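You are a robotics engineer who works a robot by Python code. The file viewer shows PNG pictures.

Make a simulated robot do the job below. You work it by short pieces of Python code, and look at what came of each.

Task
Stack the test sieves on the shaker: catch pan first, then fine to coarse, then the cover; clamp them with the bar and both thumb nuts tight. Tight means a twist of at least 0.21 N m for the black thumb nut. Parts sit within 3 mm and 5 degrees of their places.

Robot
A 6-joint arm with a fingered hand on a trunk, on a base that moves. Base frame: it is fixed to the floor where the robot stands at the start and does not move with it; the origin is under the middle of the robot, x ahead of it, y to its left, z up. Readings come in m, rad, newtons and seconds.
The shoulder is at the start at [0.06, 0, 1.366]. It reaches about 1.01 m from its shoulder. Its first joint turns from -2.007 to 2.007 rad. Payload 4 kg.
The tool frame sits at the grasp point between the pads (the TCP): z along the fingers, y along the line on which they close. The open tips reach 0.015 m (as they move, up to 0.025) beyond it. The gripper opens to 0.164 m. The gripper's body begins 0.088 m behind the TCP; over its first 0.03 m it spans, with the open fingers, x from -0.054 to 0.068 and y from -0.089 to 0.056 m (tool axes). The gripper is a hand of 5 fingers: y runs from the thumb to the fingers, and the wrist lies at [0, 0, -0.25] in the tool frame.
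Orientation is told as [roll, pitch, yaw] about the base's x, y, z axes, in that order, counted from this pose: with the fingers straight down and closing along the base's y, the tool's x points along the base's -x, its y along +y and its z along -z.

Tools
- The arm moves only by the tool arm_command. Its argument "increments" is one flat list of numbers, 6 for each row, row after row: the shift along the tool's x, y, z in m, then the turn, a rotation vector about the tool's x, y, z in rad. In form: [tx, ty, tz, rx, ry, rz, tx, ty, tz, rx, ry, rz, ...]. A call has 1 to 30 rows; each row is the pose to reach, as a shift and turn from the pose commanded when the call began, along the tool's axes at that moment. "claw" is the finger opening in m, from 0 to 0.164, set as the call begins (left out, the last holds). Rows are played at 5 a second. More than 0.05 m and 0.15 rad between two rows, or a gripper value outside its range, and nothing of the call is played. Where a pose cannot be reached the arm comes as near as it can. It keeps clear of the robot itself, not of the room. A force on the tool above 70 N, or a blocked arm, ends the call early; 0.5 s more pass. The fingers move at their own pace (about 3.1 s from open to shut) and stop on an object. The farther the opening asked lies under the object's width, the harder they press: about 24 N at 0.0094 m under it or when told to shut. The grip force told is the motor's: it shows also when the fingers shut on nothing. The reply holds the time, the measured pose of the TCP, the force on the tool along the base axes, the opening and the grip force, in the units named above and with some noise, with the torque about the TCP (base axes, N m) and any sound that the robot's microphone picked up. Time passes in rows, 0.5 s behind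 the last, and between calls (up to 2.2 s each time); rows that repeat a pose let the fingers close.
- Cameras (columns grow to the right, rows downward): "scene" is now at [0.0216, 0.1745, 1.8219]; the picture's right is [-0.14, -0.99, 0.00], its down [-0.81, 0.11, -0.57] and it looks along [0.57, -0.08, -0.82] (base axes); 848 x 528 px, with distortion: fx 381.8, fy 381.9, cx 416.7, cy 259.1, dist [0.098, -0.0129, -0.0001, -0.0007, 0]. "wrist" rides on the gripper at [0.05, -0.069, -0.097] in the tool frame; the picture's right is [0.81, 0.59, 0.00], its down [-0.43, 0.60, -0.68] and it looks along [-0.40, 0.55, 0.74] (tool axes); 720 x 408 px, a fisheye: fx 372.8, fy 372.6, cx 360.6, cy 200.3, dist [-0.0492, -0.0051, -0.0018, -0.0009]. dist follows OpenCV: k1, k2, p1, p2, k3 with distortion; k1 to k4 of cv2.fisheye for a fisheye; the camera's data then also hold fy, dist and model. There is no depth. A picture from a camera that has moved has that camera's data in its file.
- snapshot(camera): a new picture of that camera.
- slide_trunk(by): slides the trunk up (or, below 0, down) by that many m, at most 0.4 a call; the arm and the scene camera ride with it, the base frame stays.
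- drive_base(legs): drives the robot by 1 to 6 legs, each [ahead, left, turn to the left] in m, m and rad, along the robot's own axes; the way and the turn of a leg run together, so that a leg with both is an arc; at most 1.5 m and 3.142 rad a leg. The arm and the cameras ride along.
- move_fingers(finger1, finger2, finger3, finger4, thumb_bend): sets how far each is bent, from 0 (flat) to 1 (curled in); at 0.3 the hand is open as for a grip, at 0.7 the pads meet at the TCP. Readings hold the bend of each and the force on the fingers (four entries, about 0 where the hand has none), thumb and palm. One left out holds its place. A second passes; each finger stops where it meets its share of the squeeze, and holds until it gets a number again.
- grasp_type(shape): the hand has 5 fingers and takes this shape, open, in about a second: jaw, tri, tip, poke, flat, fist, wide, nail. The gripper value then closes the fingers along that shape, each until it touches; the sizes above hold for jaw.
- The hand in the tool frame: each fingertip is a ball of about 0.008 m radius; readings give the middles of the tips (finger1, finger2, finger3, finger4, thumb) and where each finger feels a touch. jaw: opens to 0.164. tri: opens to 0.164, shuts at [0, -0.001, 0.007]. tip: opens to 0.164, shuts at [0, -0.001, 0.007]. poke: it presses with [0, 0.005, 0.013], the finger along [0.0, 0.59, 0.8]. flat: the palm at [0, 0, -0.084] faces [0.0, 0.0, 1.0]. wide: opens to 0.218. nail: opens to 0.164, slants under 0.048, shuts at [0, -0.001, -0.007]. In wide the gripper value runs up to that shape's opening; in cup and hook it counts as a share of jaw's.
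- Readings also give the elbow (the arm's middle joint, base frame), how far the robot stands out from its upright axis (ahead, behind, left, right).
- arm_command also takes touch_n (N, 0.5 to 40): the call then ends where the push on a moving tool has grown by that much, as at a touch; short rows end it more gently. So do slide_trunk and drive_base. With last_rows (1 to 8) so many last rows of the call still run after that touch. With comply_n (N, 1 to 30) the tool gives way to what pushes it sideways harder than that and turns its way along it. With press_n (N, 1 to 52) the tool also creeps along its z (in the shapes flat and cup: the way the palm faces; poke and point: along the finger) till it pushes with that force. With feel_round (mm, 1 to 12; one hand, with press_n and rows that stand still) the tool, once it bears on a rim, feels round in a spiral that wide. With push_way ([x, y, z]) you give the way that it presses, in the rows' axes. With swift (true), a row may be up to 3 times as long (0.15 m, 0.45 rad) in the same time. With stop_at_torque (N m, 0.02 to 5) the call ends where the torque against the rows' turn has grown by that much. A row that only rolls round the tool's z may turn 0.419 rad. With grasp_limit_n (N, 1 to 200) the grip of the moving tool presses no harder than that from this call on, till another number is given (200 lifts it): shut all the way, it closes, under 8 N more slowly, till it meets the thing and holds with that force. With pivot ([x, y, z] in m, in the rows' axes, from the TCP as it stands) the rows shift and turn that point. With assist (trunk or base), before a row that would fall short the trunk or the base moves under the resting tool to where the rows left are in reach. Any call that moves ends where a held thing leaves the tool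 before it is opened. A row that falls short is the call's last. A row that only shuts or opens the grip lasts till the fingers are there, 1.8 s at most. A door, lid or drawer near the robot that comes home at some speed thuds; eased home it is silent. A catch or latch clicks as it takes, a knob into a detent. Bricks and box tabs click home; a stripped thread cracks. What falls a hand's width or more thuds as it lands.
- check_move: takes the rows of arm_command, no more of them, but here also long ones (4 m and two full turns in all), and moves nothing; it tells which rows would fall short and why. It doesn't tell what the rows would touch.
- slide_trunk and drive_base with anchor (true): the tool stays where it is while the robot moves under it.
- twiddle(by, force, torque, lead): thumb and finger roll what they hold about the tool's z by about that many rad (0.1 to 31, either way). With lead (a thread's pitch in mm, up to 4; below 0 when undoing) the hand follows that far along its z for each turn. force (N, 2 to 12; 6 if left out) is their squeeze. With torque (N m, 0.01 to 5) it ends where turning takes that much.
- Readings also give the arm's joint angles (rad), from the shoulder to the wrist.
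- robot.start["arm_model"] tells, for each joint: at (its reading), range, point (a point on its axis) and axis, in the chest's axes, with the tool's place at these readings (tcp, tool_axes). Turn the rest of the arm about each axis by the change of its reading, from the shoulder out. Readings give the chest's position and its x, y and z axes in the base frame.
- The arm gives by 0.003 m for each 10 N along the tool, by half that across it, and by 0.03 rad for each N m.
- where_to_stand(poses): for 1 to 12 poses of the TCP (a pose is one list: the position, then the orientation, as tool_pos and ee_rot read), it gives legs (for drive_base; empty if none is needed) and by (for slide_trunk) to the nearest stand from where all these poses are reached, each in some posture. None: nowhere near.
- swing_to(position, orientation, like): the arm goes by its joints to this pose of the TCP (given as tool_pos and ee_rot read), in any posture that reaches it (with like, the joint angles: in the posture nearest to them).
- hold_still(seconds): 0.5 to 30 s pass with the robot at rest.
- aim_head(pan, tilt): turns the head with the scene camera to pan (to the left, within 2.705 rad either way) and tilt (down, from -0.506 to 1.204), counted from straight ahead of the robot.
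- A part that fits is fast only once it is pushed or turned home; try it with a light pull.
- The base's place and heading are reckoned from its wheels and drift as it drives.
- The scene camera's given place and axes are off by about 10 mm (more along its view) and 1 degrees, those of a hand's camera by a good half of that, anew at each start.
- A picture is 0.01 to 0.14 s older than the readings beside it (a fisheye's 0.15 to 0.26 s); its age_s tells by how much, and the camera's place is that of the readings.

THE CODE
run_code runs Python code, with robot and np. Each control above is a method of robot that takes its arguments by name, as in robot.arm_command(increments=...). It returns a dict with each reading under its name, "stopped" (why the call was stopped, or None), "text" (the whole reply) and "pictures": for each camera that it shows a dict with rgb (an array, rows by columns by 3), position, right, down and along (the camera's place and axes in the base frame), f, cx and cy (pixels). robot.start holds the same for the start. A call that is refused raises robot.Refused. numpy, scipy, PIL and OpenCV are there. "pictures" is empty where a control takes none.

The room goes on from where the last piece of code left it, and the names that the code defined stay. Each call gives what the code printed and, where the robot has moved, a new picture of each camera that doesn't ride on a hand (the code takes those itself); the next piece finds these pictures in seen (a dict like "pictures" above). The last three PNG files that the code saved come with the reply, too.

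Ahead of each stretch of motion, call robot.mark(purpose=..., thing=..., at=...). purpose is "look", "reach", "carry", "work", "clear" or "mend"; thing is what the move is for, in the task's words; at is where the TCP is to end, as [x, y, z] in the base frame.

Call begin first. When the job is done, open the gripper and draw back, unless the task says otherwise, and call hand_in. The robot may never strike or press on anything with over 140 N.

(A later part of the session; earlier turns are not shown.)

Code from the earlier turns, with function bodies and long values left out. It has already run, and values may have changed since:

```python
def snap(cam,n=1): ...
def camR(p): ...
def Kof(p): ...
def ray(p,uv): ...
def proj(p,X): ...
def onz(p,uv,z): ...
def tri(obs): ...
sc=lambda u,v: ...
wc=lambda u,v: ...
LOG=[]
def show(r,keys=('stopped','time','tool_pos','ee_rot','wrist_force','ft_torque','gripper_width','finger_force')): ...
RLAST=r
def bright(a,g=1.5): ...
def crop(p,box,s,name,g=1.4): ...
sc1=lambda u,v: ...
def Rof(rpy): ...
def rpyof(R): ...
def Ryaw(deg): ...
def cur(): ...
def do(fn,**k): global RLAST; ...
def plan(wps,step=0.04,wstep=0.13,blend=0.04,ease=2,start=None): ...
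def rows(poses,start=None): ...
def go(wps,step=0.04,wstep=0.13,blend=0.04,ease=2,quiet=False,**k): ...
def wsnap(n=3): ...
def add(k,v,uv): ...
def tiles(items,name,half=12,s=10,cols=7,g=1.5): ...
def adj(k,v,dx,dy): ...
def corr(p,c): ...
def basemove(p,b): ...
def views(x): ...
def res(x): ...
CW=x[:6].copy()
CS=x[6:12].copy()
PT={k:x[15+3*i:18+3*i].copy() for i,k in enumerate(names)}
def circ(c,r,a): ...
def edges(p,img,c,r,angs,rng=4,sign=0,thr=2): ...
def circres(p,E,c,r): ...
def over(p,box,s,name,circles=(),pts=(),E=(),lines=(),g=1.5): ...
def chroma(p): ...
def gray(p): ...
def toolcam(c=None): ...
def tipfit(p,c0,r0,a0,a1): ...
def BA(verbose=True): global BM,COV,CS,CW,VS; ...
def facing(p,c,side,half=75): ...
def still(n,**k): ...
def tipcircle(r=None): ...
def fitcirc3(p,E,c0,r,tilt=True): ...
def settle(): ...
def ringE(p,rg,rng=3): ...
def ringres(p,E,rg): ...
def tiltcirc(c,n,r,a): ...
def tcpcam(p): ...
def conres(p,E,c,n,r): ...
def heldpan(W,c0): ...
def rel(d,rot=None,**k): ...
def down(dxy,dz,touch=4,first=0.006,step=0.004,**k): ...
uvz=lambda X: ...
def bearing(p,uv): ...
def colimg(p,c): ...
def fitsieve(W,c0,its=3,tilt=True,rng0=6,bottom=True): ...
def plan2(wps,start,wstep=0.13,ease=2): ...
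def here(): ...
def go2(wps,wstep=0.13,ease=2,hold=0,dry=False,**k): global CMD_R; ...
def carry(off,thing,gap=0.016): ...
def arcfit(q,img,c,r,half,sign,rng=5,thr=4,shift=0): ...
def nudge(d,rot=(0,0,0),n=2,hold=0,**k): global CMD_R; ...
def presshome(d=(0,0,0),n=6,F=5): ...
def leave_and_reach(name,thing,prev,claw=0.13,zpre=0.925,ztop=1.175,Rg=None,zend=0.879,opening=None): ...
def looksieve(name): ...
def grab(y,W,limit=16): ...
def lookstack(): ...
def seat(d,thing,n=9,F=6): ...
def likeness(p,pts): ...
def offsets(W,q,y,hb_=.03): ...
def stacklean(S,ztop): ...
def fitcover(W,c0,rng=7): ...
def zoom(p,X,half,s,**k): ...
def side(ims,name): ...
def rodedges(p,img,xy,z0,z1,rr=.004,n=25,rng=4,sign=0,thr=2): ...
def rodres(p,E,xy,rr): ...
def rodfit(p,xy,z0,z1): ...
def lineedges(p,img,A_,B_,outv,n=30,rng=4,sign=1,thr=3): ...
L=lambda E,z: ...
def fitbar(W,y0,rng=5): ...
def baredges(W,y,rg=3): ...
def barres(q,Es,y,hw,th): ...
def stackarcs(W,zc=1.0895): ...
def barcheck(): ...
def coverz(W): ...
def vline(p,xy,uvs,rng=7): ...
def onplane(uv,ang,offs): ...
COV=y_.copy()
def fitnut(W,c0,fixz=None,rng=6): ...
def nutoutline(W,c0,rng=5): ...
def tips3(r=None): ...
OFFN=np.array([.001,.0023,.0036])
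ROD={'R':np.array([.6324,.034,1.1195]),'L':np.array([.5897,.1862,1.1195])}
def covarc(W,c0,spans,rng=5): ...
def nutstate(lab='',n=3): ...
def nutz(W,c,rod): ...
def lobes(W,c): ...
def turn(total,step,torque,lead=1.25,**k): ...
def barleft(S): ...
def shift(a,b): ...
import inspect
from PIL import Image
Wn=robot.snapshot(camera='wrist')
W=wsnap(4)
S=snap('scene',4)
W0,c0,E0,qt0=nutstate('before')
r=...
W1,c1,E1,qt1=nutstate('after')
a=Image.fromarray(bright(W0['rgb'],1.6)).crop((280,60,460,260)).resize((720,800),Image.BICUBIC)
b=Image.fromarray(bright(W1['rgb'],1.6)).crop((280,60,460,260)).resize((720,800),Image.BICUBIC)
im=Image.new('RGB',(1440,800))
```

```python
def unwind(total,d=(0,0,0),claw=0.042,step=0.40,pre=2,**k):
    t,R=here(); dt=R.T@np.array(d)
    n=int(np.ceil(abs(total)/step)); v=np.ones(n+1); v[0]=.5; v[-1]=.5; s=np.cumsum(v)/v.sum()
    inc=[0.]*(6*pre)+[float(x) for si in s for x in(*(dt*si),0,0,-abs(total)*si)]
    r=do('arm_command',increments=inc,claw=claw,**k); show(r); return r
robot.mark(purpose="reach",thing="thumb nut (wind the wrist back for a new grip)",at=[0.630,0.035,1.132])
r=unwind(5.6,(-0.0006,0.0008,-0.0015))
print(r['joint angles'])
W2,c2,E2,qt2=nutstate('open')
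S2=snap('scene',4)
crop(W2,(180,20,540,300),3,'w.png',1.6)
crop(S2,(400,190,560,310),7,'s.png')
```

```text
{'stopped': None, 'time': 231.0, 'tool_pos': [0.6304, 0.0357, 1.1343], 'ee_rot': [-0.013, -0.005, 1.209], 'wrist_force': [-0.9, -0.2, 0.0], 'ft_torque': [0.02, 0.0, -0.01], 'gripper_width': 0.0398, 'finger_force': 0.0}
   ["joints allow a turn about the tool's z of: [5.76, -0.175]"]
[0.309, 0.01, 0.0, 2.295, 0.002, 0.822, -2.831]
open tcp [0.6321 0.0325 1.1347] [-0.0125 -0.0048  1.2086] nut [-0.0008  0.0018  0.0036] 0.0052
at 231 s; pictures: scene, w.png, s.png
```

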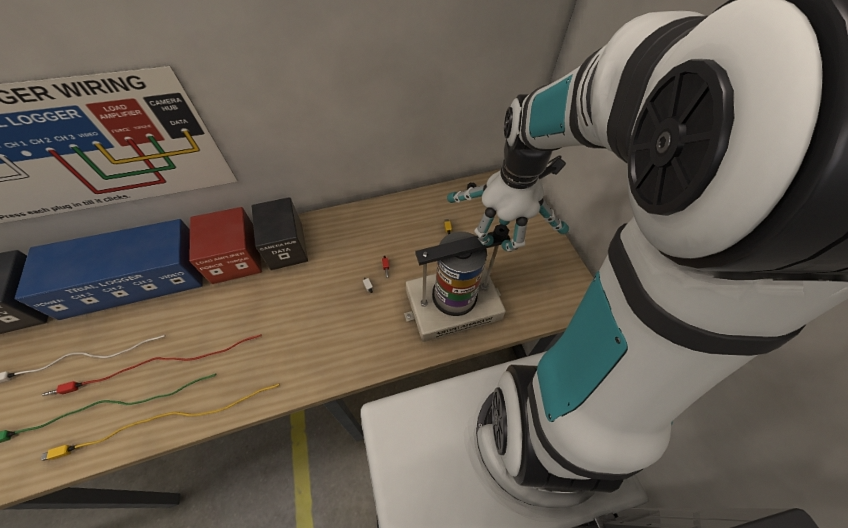

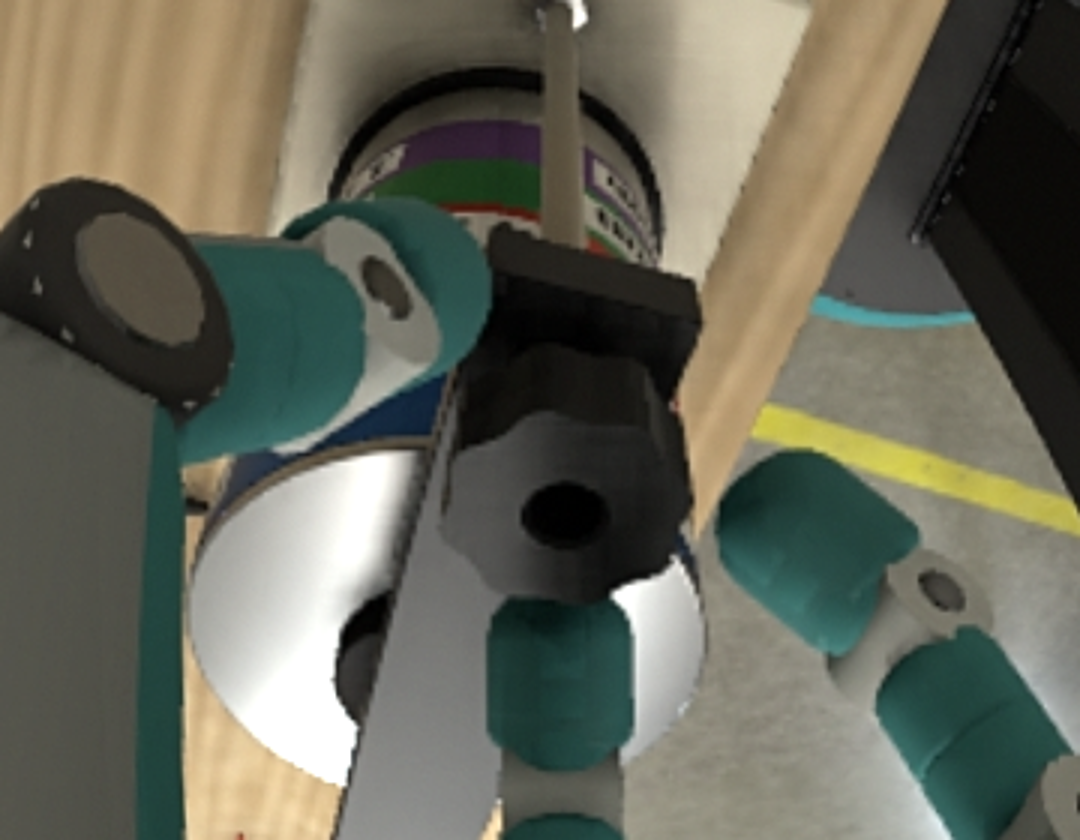

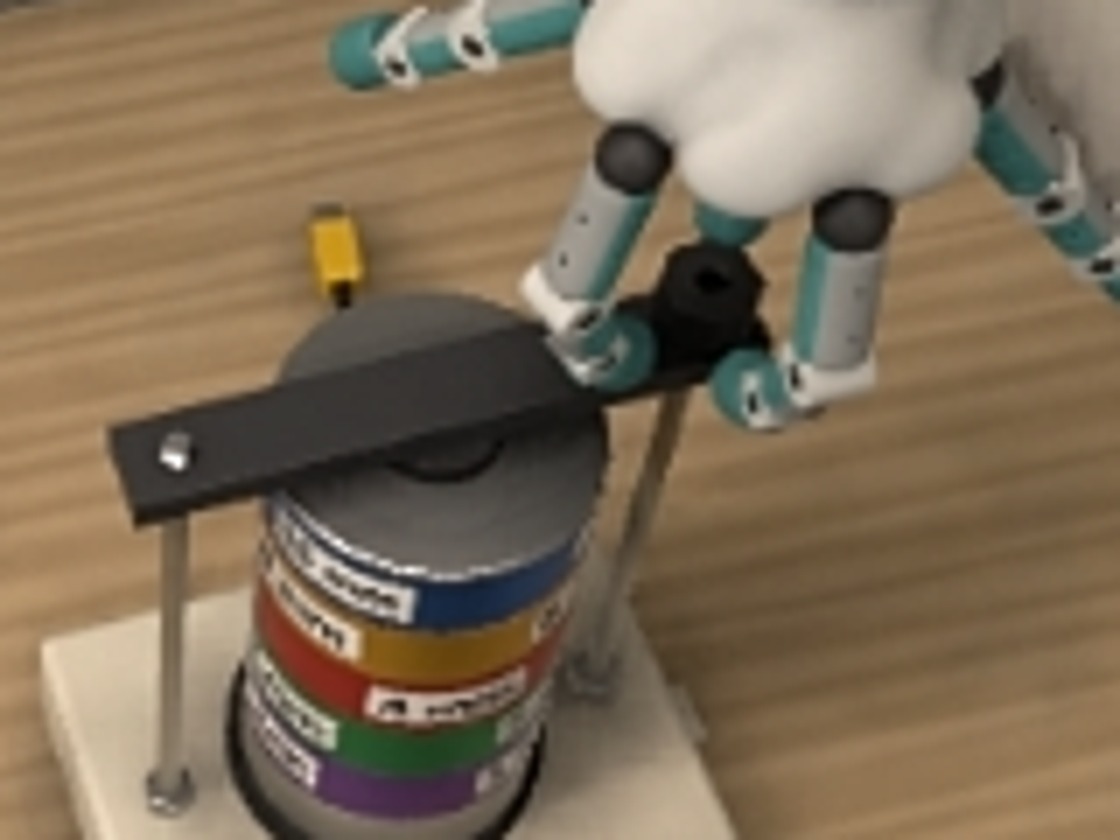

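```python
robot.mark(purpose="work",thing="thumb nut (run it down the right rod)",at=[0.630,0.035,1.132])
r=do('arm_command',increments=[-0.0005,-0.0003,0.0004,0,0,0, -0.001,-0.0005,0.0008,0,0,0, -0.001,-0.0005,0.0008,0,0,0],claw=0.012,grasp_limit_n=10); show(r); print(r['finger forces'],r['touch'])
if r['finger_force']<6:
    r=still(1); show(r); print(r['finger forces'],r['touch'])
W3,c3,E3,qt3=nutstate('gripped'); print(lobes(W3,c3))
if r['finger_force']>6:
    r=turn(5.55,0.28,0.12,lead=1.0)
    W4,c4,E4,qt4=nutstate('turned'); print(lobes(W4,c4))
    S4=snap('scene',4); print('bar left shift',shift(barleft(S2),barleft(S4)))
    crop(W4,(180,20,540,300),3,'w.png',1.6)
    crop(S4,(400,190,560,310),7,'s.png')
```

```text
{'stopped': None, 'time': 232.7, 'tool_pos': [0.6321, 0.035, 1.1344], 'ee_rot': [-0.011, -0.005, 1.203], 'wrist_force': [-1.1, -1.9, -0.2], 'ft_torque': [-0.01, 0.06, -0.03], 'gripper_width': 0.0219, 'finger_force': 10.0}
   ['touch: [-, [0.0084, 0.0122, 0.0068], [-0.0065, 0.0119, 0.0068], -, [0.0, -0.0129, 0.0066]]', "joints allow a turn about the tool's z of: [5.76, -0.175]"]
[0.0, 7.0, 5.8, 0.0, 10.3, 0.0] [None, [0.0084, 0.0122, 0.0068], [-0.0065, 0.0119, 0.0068], None, [0.0, -0.0129, 0.0066]]
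gripped tcp [0.6324 0.0352 1.1339] [-0.0121 -0.0036  1.2037] nut [-0.0005  0.0035  0.0036] 0.0053
(np.float64(-0.319), np.float64(0.00079))
{'stopped': 'stopped in row 16: the torque grew by the amount asked; the commanded pose is now the measured one', 'time': 236.3, 'tool_pos': [0.6305, 0.0345, 1.1327], 'ee_rot': [0.007, 0.007, -2.542], 'wrist_force': [-0.8, -1.2, 2.1], 'ft_torque': [0.03, -0.04, 0.16], 'gripper_width': 0.0231, 'finger_force': 9.7}
   ['touch: [-, [0.008, 0.0129, 0.0074], [-0.0067, 0.0133, 0.0068], -, [0.001, -0.0131, 0.0057]]', "joints allow a turn about the tool's z of: [2.094, -3.84]", 'stopped in row 16: the torque grew by the amount asked; the commanded pose is now the measured one']
turned 3.745 [0.1, 7.4, 6.7, 0.1, 9.7, 0.1]
turned tcp [0.6313 0.0353 1.1324] [ 0.003   0.0053 -2.5427] nut [-0.0012  0.0037  0.0036] 0.0051
(np.float64(0.281), np.float64(0.00072))
bar left shift [-0.056   0.0319]
at 236 s; pictures: scene, w.png, s.png
```

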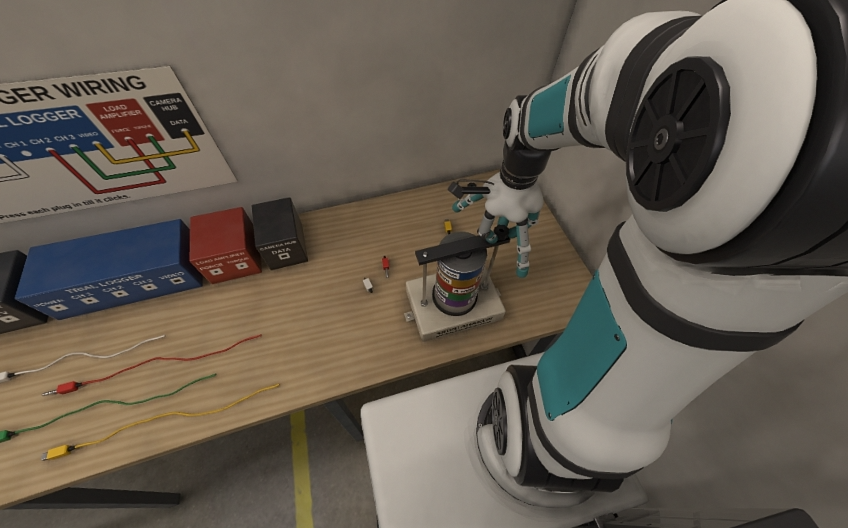

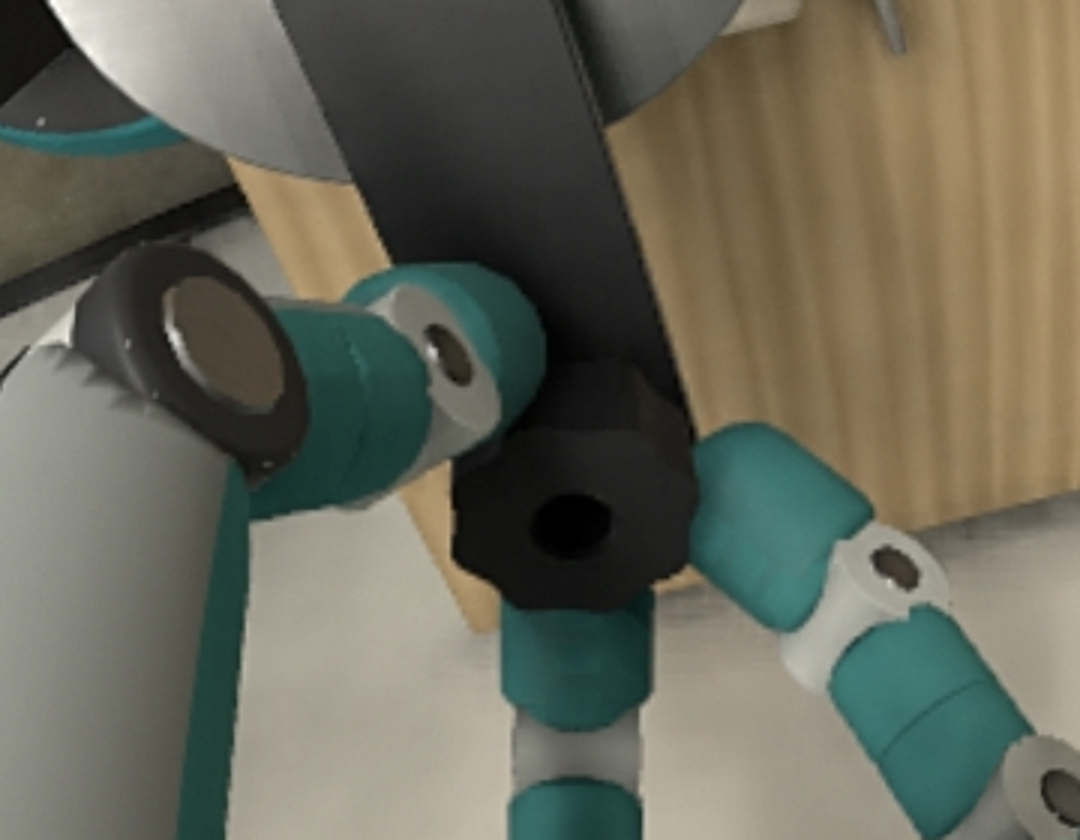

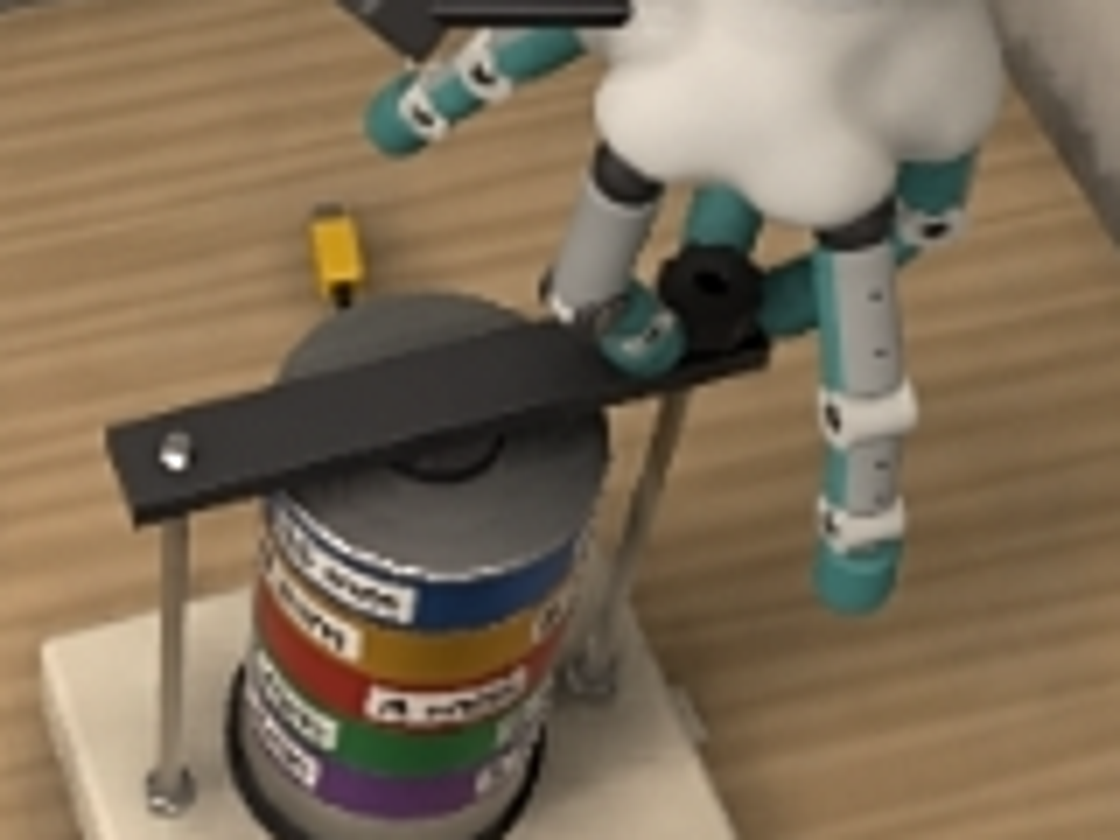

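```python
robot.mark(purpose="work",thing="thumb nut (tighten on the right rod)",at=[0.630,0.035,1.132])
j0=RLAST['joint angles'][6]
a=np.r_[0,0.01,0.03+0.035*np.arange(18)]
r=do('arm_command',increments=[float(x) for ai in a for x in (0,0,0,0,0,ai)],claw=0.010,grasp_limit_n=20,stop_at_torque=0.14); show(r)
print('turned',r['joint angles'][6]-j0,r['finger forces'])
W5,c5,E5,qt5=nutstate('tight'); print(lobes(W5,c5))
S5=snap('scene',4); print('bar left shift',shift(barleft(S2),barleft(S5)))
crop(W5,(180,20,540,300),3,'w.png',1.6)
```

```text
{'stopped': 'stopped in row 6: the torque grew by the amount asked; the commanded pose is now the measured one', 'time': 238.1, 'tool_pos': [0.6301, 0.0343, 1.1327], 'ee_rot': [0.003, 0.001, -2.633], 'wrist_force': [-2.1, 0.7, 0.1], 'ft_torque': [0.0, 0.03, 0.29], 'gripper_width': 0.0223, 'finger_force': 19.9}
   ['touch: [-, [0.009, 0.0126, 0.0059], [-0.0068, 0.0132, 0.0064], -, [0.0007, -0.0127, 0.0058]]', "joints allow a turn about the tool's z of: [1.92, -4.014]", 'stopped in row 6: the torque grew by the amount asked; the commanded pose is now the measured one']
turned 0.09499999999999997 [0.1, 14.7, 12.0, 0.0, 21.0, 0.0]
tight tcp [0.6316 0.036  1.1337] [ 0.004  -0.0001 -2.6328] nut [-0.0013  0.0038  0.0036] 0.005
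(np.float64(0.186), np.float64(0.00076))
bar left shift [-0.0058 -0.0809]
at 238 s; pictures: scene, w.png
```

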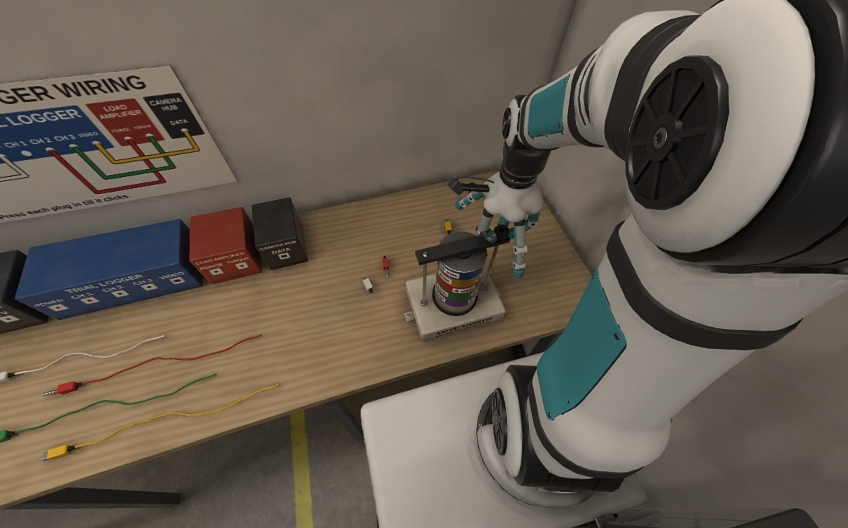

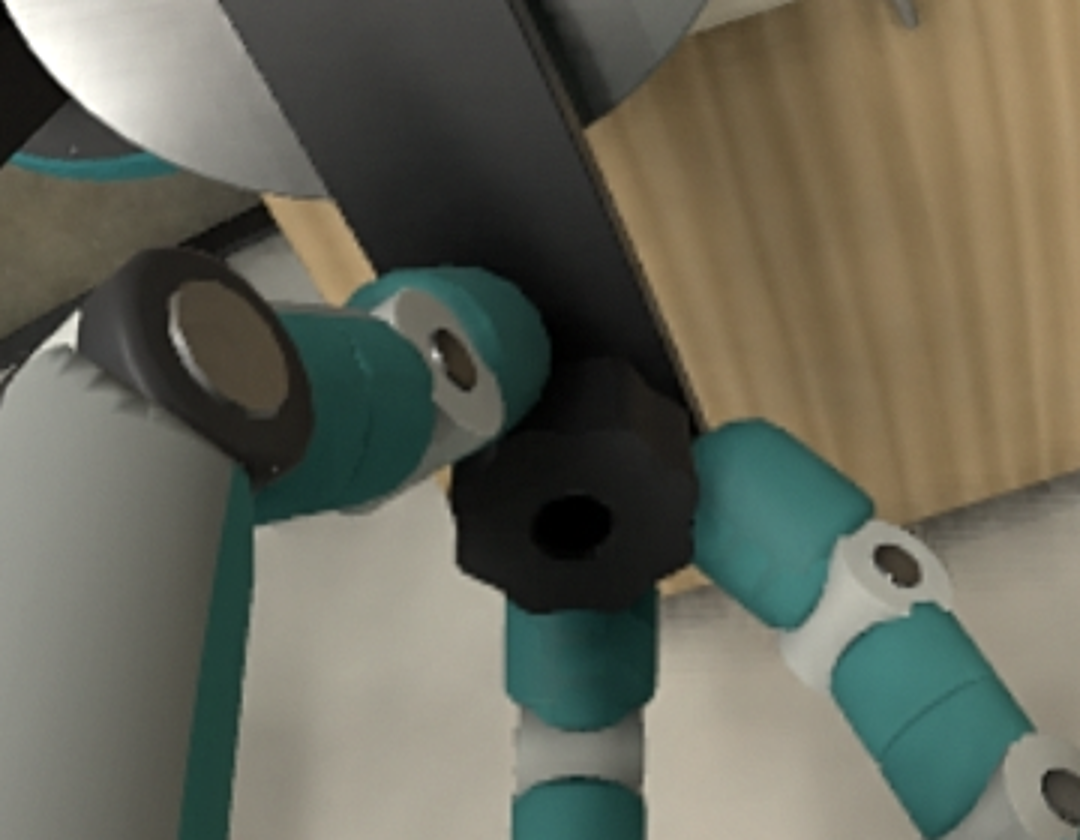

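```python
S=snap('scene',4); q=corr(S,CS)
crop(S,(300,300,640,528),4,'s.png',1.8)
for nm,uv,z in [('baseFL',(362,405),0.3),('baseFL',(362,405),0.5),('baseFL',(362,405),0.7),('baseFR',(545,355),0.3),('baseFR',(545,355),0.5),('baseFR',(545,355),0.7)]:
    X=onz(q,np.array(uv,float),z); print(nm,z,X,uvz(X))
print('robot uv',uvz(np.array([0.1996,0.0379,0])))
Rg=Ryaw(-74.5); pA=np.array([PT['nutA'][0],PT['nutA'][1],0.870])-Rg@np.array([OFFN[0],OFFN[1],0])
print(pA, rpyof(Rg))
print(robot.where_to_stand(poses=[[*map(float,pA),*map(float,rpyof(Rg))],[0.59,0.186,1.18,*map(float,rpyof(Rg))],[0.59,0.186,1.133,*map(float,rpyof(Rg))]]))
for l in LOG:
    if l[0] in('drive_base',): print(l[1],l[2]['text'])
```

```text
baseFL 0.3 [0.4857 0.4045 0.3   ] [0.5762 0.26   0.3   ]
baseFL 0.5 [0.4436 0.377  0.5   ] [0.5282 0.2448 0.5   ]
baseFL 0.7 [0.4014 0.3496 0.7   ] [0.4802 0.2296 0.7   ]
baseFR 0.3 [ 0.6566 -0.2814  0.3   ] [ 0.5575 -0.4467  0.3   ]
baseFR 0.5 [ 0.5908 -0.2139  0.5   ] [ 0.5121 -0.364   0.5   ]
baseFR 0.7 [ 0.525  -0.1464  0.7   ] [ 0.4667 -0.2814  0.7   ]
robot uv [ 0.2025 -0.0168  0.    ]
[1.0008 0.0273 0.87  ] [ 0.      0.     -1.3003]
{'stopped': None, 'text': 'legs: [[0.075, -0.075, 0.0]]\nby: 0.0', 'legs': [[0.075, -0.075, 0.0]], 'by': 0.0, 'pictures': {}}
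at 238 s; pictures: scene, s.png
```

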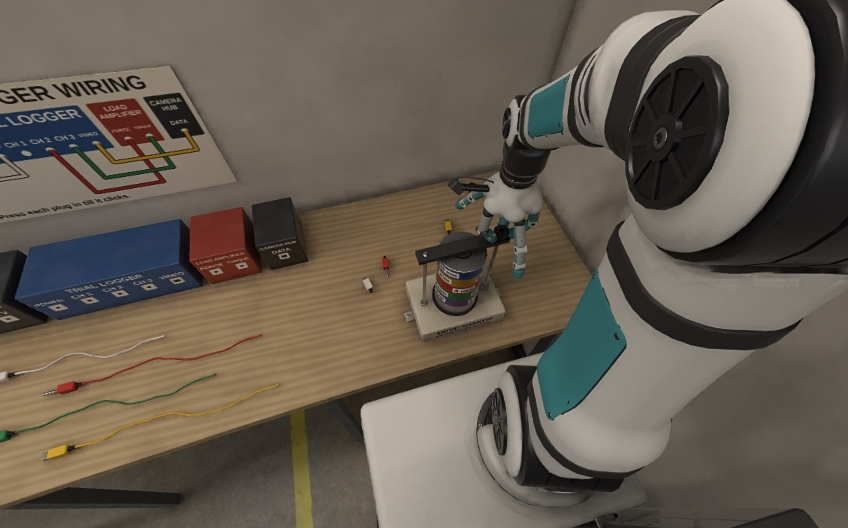

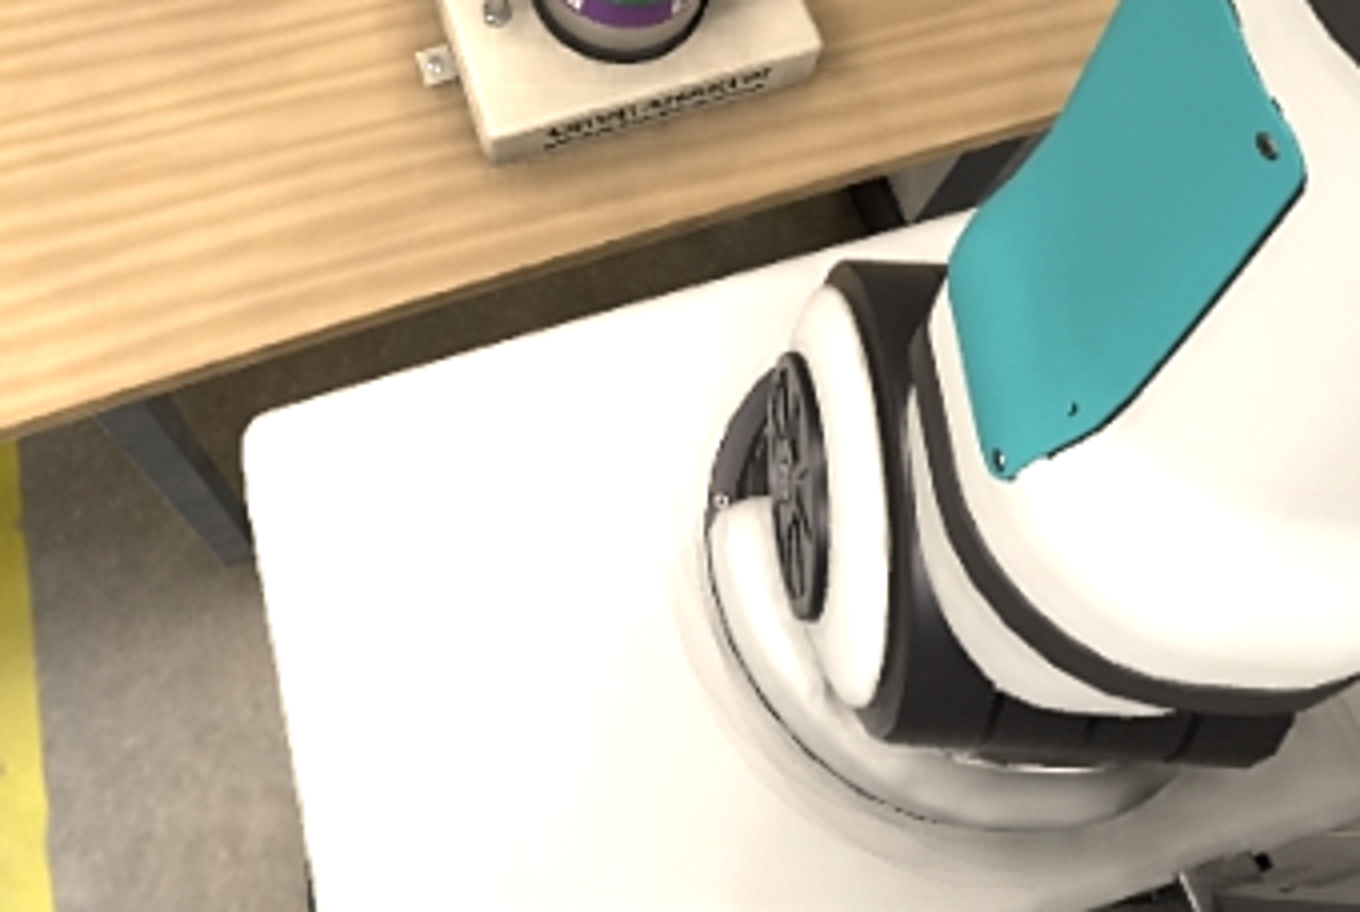

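```python
for nm,uv,z in [('legL foot',(356,441),0.),('legL foot2',(362,440),0.),('legL top',(325,404),0.5),('legL top',(342,399),0.5),('legR',(528,356),0.),('legR',(539,340),0.5),('legR',(539,340),0.3)]:
    X=onz(q,np.array(uv,float),z); print(nm,z,X,uvz(X))
S0=robot.start['pictures']['scene']; crop(S0,(0,0,848,528),2,'s0.png',1.6)
print(robot.start['text'])
t,R=here()
for dx in (0,0.02,0.03,0.04,0.05):
    h=np.array([np.cos(.261),np.sin(.261),0])
    for yaw in (-74.5,):
        Rg=Ryaw(yaw)
        ps=[(t+[0,0,.05],R),(pA-dx*h+[0,0,.06],Rg),(pA-dx*h+[0,0,-.006],Rg)]
        print(dx,yaw,robot.check_move(increments=rows(ps,(t,R)))['text'])
```

```text
legL foot 0.0 [0.4127 0.4603 0.    ] [0.5207 0.3333 0.    ]
legL foot2 0.0 [0.4156 0.4361 0.    ] [0.517  0.3092 0.    ]
legL top 0.5 [0.4497 0.4904 0.5   ] [0.5644 0.3524 0.5   ]
legL top 0.5 [0.4626 0.44   0.5   ] [0.5633 0.3003 0.5   ]
legR 0.0 [ 0.7509 -0.3048 -0.    ] [ 0.6421 -0.4944 -0.    ]
legR 0.5 [ 0.6417 -0.2046  0.5   ] [ 0.5637 -0.3687  0.5   ]
legR 0.3 [ 0.7157 -0.2706  0.3   ] [ 0.6173 -0.452   0.3   ]
time: 0.0
tool_pos: [0.4355, -0.2469, 1.2476]
ee_rot: [-0.001, 0.0, 0.0]
wrist_force: [-0.2, -0.8, -0.1]
ft_torque: [0.0, -0.02, -0.04]
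gripper_width: 0.1639
finger_force: 0.1
shape: jaw
bend: [0.3, 0.3, 0.3, 0.3, 0.3]
finger forces: [0.0, 0.1, 0.0, 0.0, 0.1, 0.1]
fingertips: [[0.0845, -0.0281, 0.0067], [0.0534, 0.0725, 0.0064], [-0.0527, 0.073, 0.0068], [-0.0849, -0.0281, 0.0067], [-0.0009, -0.09, 0.0066]]
joint angles: [0.583, 0.175, 0.0, 2.032, 0.0, 0.935, -2.154]
elbow: [0.1418, -0.0572, 1.7047]
trunk travel left (down, up): [-0.894, 0.096]
robot x, y, heading: [0.0033, -0.0, -0.0]
stands out: [0.532, 0.308, 0.308, 0.346]
chest position: [0.001, 0.0, 1.3645]
chest axes: [[1.0, 0.0, -0.0009], [0.0, 1.0, -0.0001], [0.0009, 0.0001, 1.0]]
head pan, tilt: [-0.138, 0.958]
0 -74.5 every row is in reach
fingertips at the last pose, as now bent (base frame): [[0.945, 0.109, 0.862], [1.011, 0.041, 0.858], [1.019, 0.02, 0.858], [0.995, -0.07, 0.859], [0.983, 0.019, 0.858]]
0.02 -74.5 every row is in reach
fingertips at the last pose, as now bent (base frame): [[0.926, 0.104, 0.862], [0.992, 0.036, 0.858], [0.999, 0.015, 0.858], [0.976, -0.075, 0.859], [0.963, 0.014, 0.858]]
0.03 -74.5 every row is in reach
fingertips at the last pose, as now bent (base frame): [[0.916, 0.101, 0.862], [0.982, 0.034, 0.858], [0.99, 0.012, 0.858], [0.966, -0.077, 0.859], [0.954, 0.012, 0.858]]
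0.04 -74.5 every row is in reach
fingertips at the last pose, as now bent (base frame): [[0.906, 0.098, 0.862], [0.972, 0.031, 0.858], [0.98, 0.01, 0.858], [0.956, -0.08, 0.859], [0.944, 0.009, 0.858]]
0.05 -74.5 every row is in reach
fingertips at the last pose, as now bent (base frame): [[0.897, 0.096, 0.862], [0.963, 0.029, 0.858], [0.97, 0.007, 0.858], [0.947, -0.082, 0.859], [0.934, 0.007, 0.858]]
at 238 s; pictures: scene, s0.png
```

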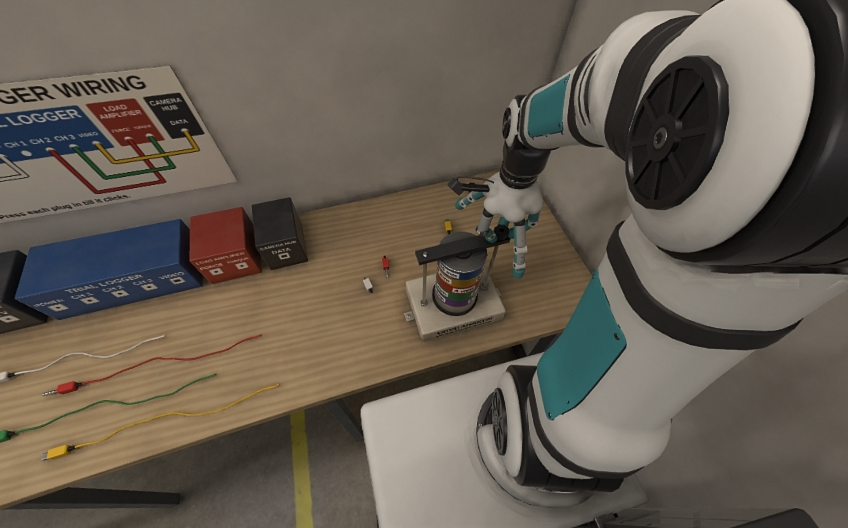

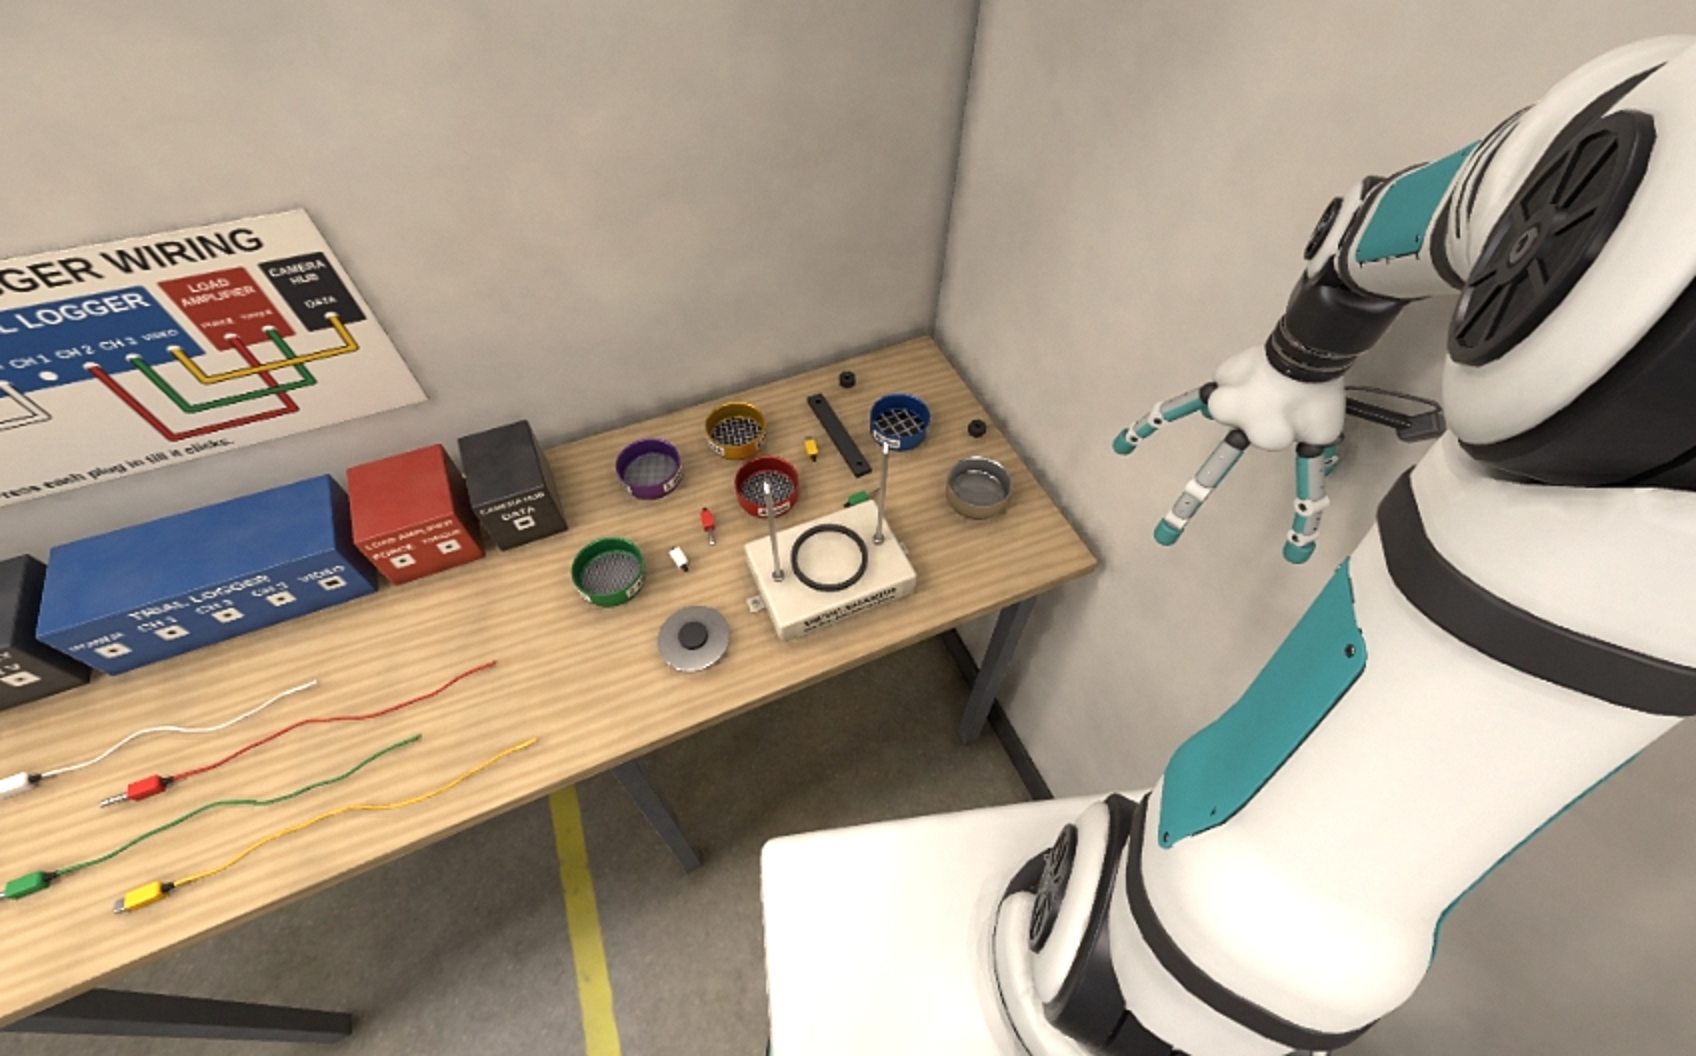

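```python
am=robot.start['arm_model']; print(am)
```

```text
{'at': [0.58381, 0.17453, 0.0, 2.03121, -0.00017, 0.93585, -2.15443], 'range': [[-1.95477, 1.95477], [-0.31416, 2.70526], [0.0, 0.0], [0.03491, 2.56563], [-2.86234, 2.86234], [-1.41372, 1.41372], [-3.00197, 3.00197]], 'point': [[0.0589, -0.0001, -0.0996], [0.0588, -0.0001, 0.0004], [0.0741, -0.0102, 0.1046], [0.1417, -0.055, 0.3411], [0.2479, -0.1252, 0.2958], [0.4327, -0.2471, 0.1329], [0.4328, -0.2471, 0.0629]], 'axis': [[0.0009, 0.0001, -1.0], [0.5511, 0.8344, 0.0005], [0.0, 0.0, 0.0], [0.5511, 0.8344, 0.0005], [0.6723, -0.4437, -0.5926], [0.5511, 0.8344, 0.0004], [0.0008, 0.0, -1.0]], 'slides': [False, False, False, False, False, False, False], 'tcp': [0.4329, -0.2471, -0.1171], 'tool_axes': [[-1.0, 0.0, -0.0008], [0.0, 1.0, 0.0], [0.0008, 0.0, -1.0]]}
at 238 s; pictures: none, as the robot has not moved
```

```python
CMD_R=None
robot.mark(purpose="clear",thing="thumb nut (tight on the right rod)",at=[0.78,0.03,1.18])
t,R=here()
Rg=Ryaw(-74.5)
ps=[(t,R),(t,R)]+plan2([(t+[0,0,0.04],R,0.015,0.012),(np.array([0.78,0.028,1.178]),Ryaw(-74.5),0.035,0)],(t,R),0.14,2)
print(len(ps),robot.check_move(increments=rows(ps,(t,R)))['text'].split('\n')[0])
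r=do('arm_command',increments=rows(ps,(t,R)),claw=0.044); show(r); CMD_R=Rg
S6=snap('scene',4); W6=wsnap(3)
crop(S6,(380,150,600,350),5,'s.png')
crop(W6,(0,0,720,408),2,'w.png')
```

```text
16 every row is in reach
{'stopped': None, 'time': 242.9, 'tool_pos': [0.7785, 0.0249, 1.1781], 'ee_rot': [0.002, 0.002, -1.306], 'wrist_force': [0.9, 0.2, -0.4], 'ft_torque': [0.04, 0.0, 0.01], 'gripper_width': 0.0433, 'finger_force': 0.2}
   ["joints allow a turn about the tool's z of: [3.316, -2.618]"]
at 243 s; pictures: scene, s.png, w.png
```

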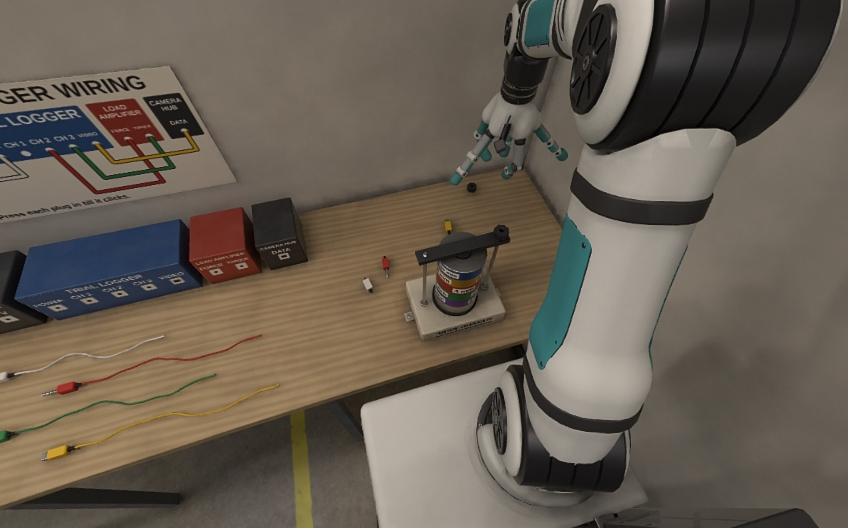

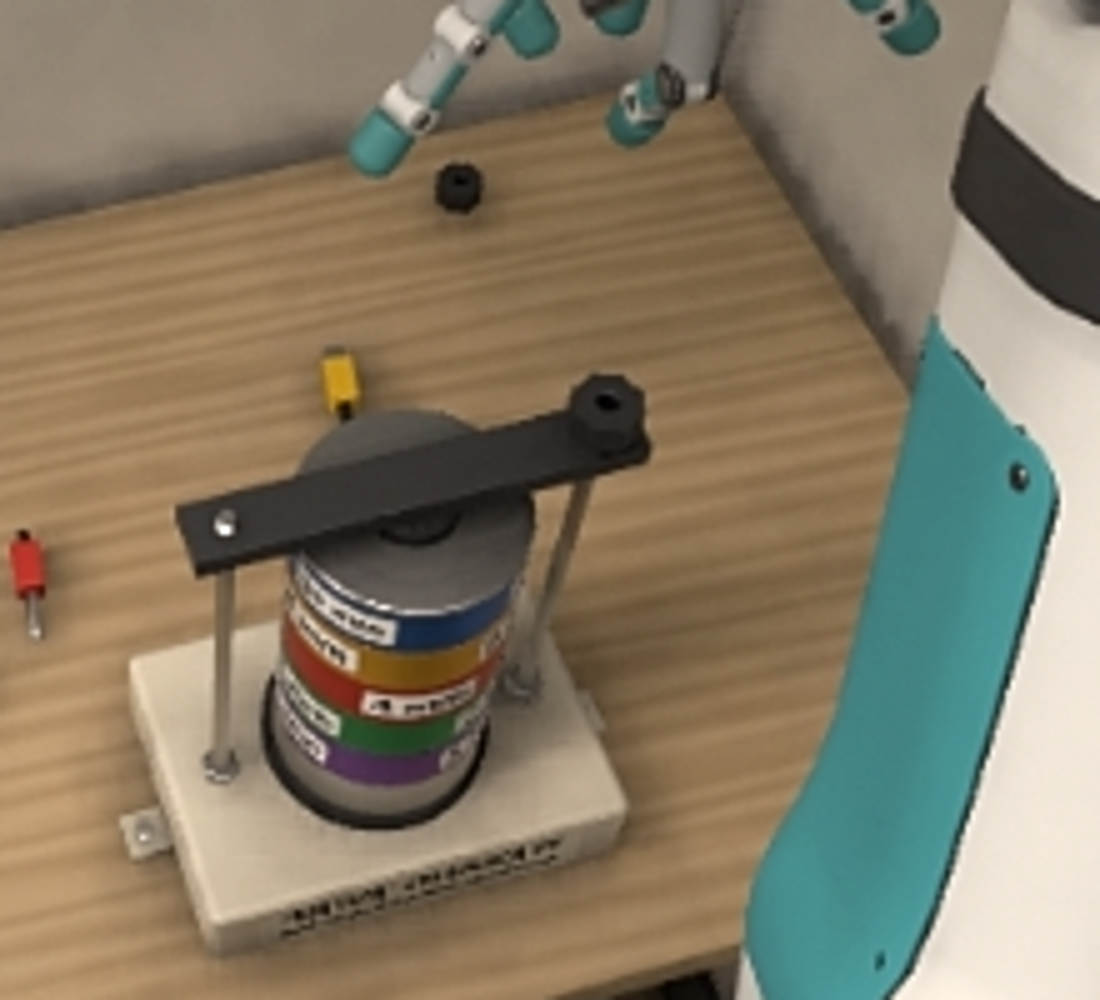

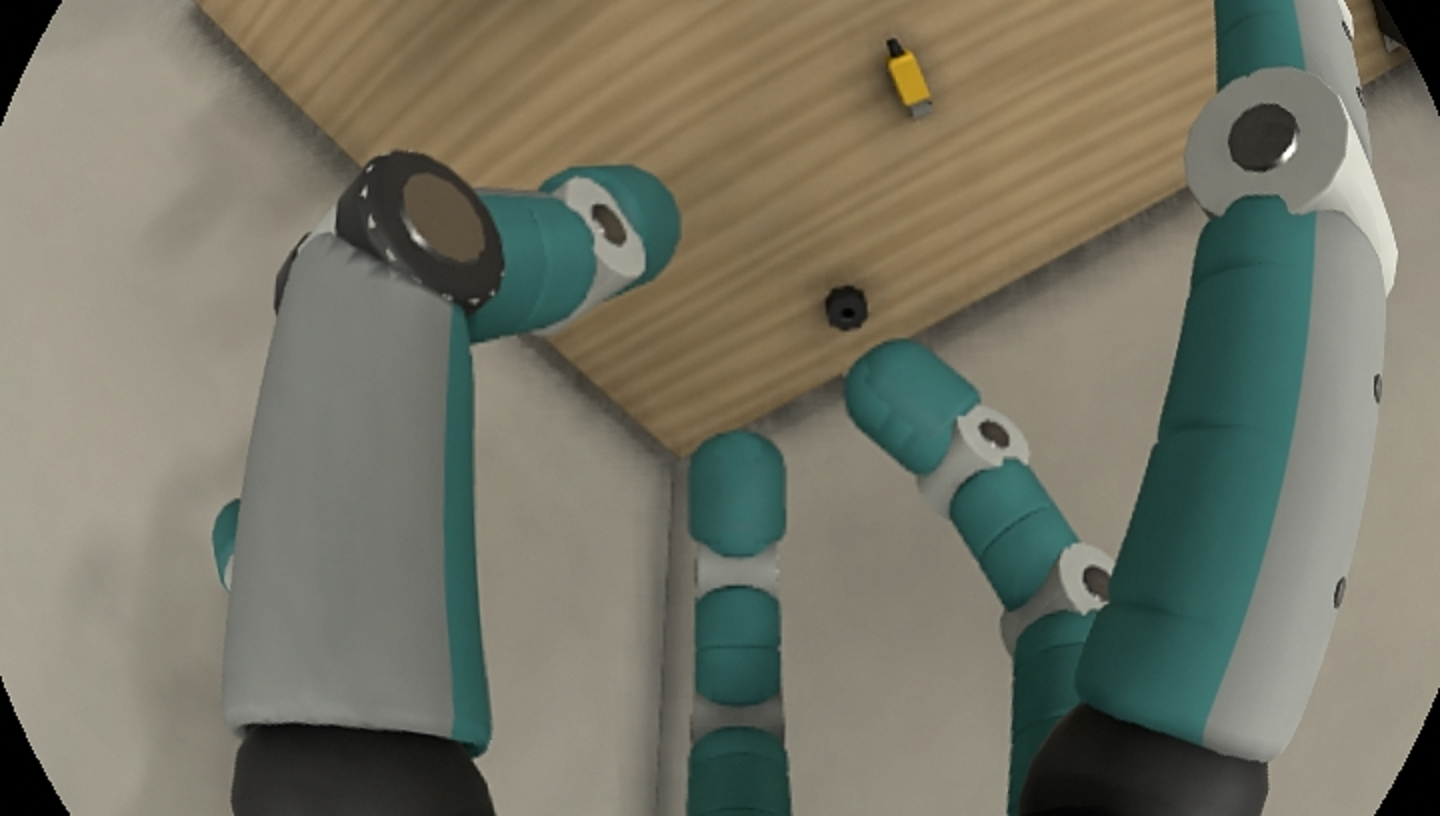

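```python
q6=corr(W6,CW); print('nutA from wrist',onz(q6,np.array([423.7,156.3]),0.8655), 'wall',uvz(onz(q6,np.array([480,153.]),0.847)),uvz(onz(q6,np.array([380,207.]),0.847)))
robot.mark(purpose="reach",thing="second thumb nut",at=[0.997,0.027,0.905])
r=do('drive_base',legs=[[0.042,0,0]]); show(r); print(r['robot x, y, heading'])
S7=snap('scene',4); q7=corr(S7,CS)
print('nutA px',proj(q7,PT['nutA']),'rodL px',proj(q7,ROD['L']))
crop(S7,(380,150,600,370),5,'s.png')
print(go2([(pA+[-0.012,0,0.085],Rg,0.045,0.03),(pA+[-0.003,0,0.035],Rg,0.02,0)],dry=True)[1])
```

```text
nutA from wrist [1.0042 0.0284 0.8655] wall [ 1.0319 -0.1741  0.847 ] [ 1.0326 -0.3523  0.847 ]
{'stopped': None, 'time': 244.4, 'tool_pos': [0.8201, 0.0365, 1.177], 'ee_rot': [0.002, 0.0, -1.306], 'wrist_force': [0.0, -0.3, -0.3], 'ft_torque': [0.01, -0.03, 0.01], 'gripper_width': 0.0433, 'finger_force': 0.1}
[0.237, 0.0454, 0.259]
nutA px [476.7048 196.0232] rodL px [431.9443 272.1266]
every row is in reach
fingertips at the last pose, as now bent (base frame): [[0.934, 0.125, 0.916], [1.017, 0.05, 0.899], [1.027, 0.016, 0.899], [0.992, -0.092, 0.917], [0.969, 0.019, 0.899]]
at 244 s; pictures: scene, s.png
```

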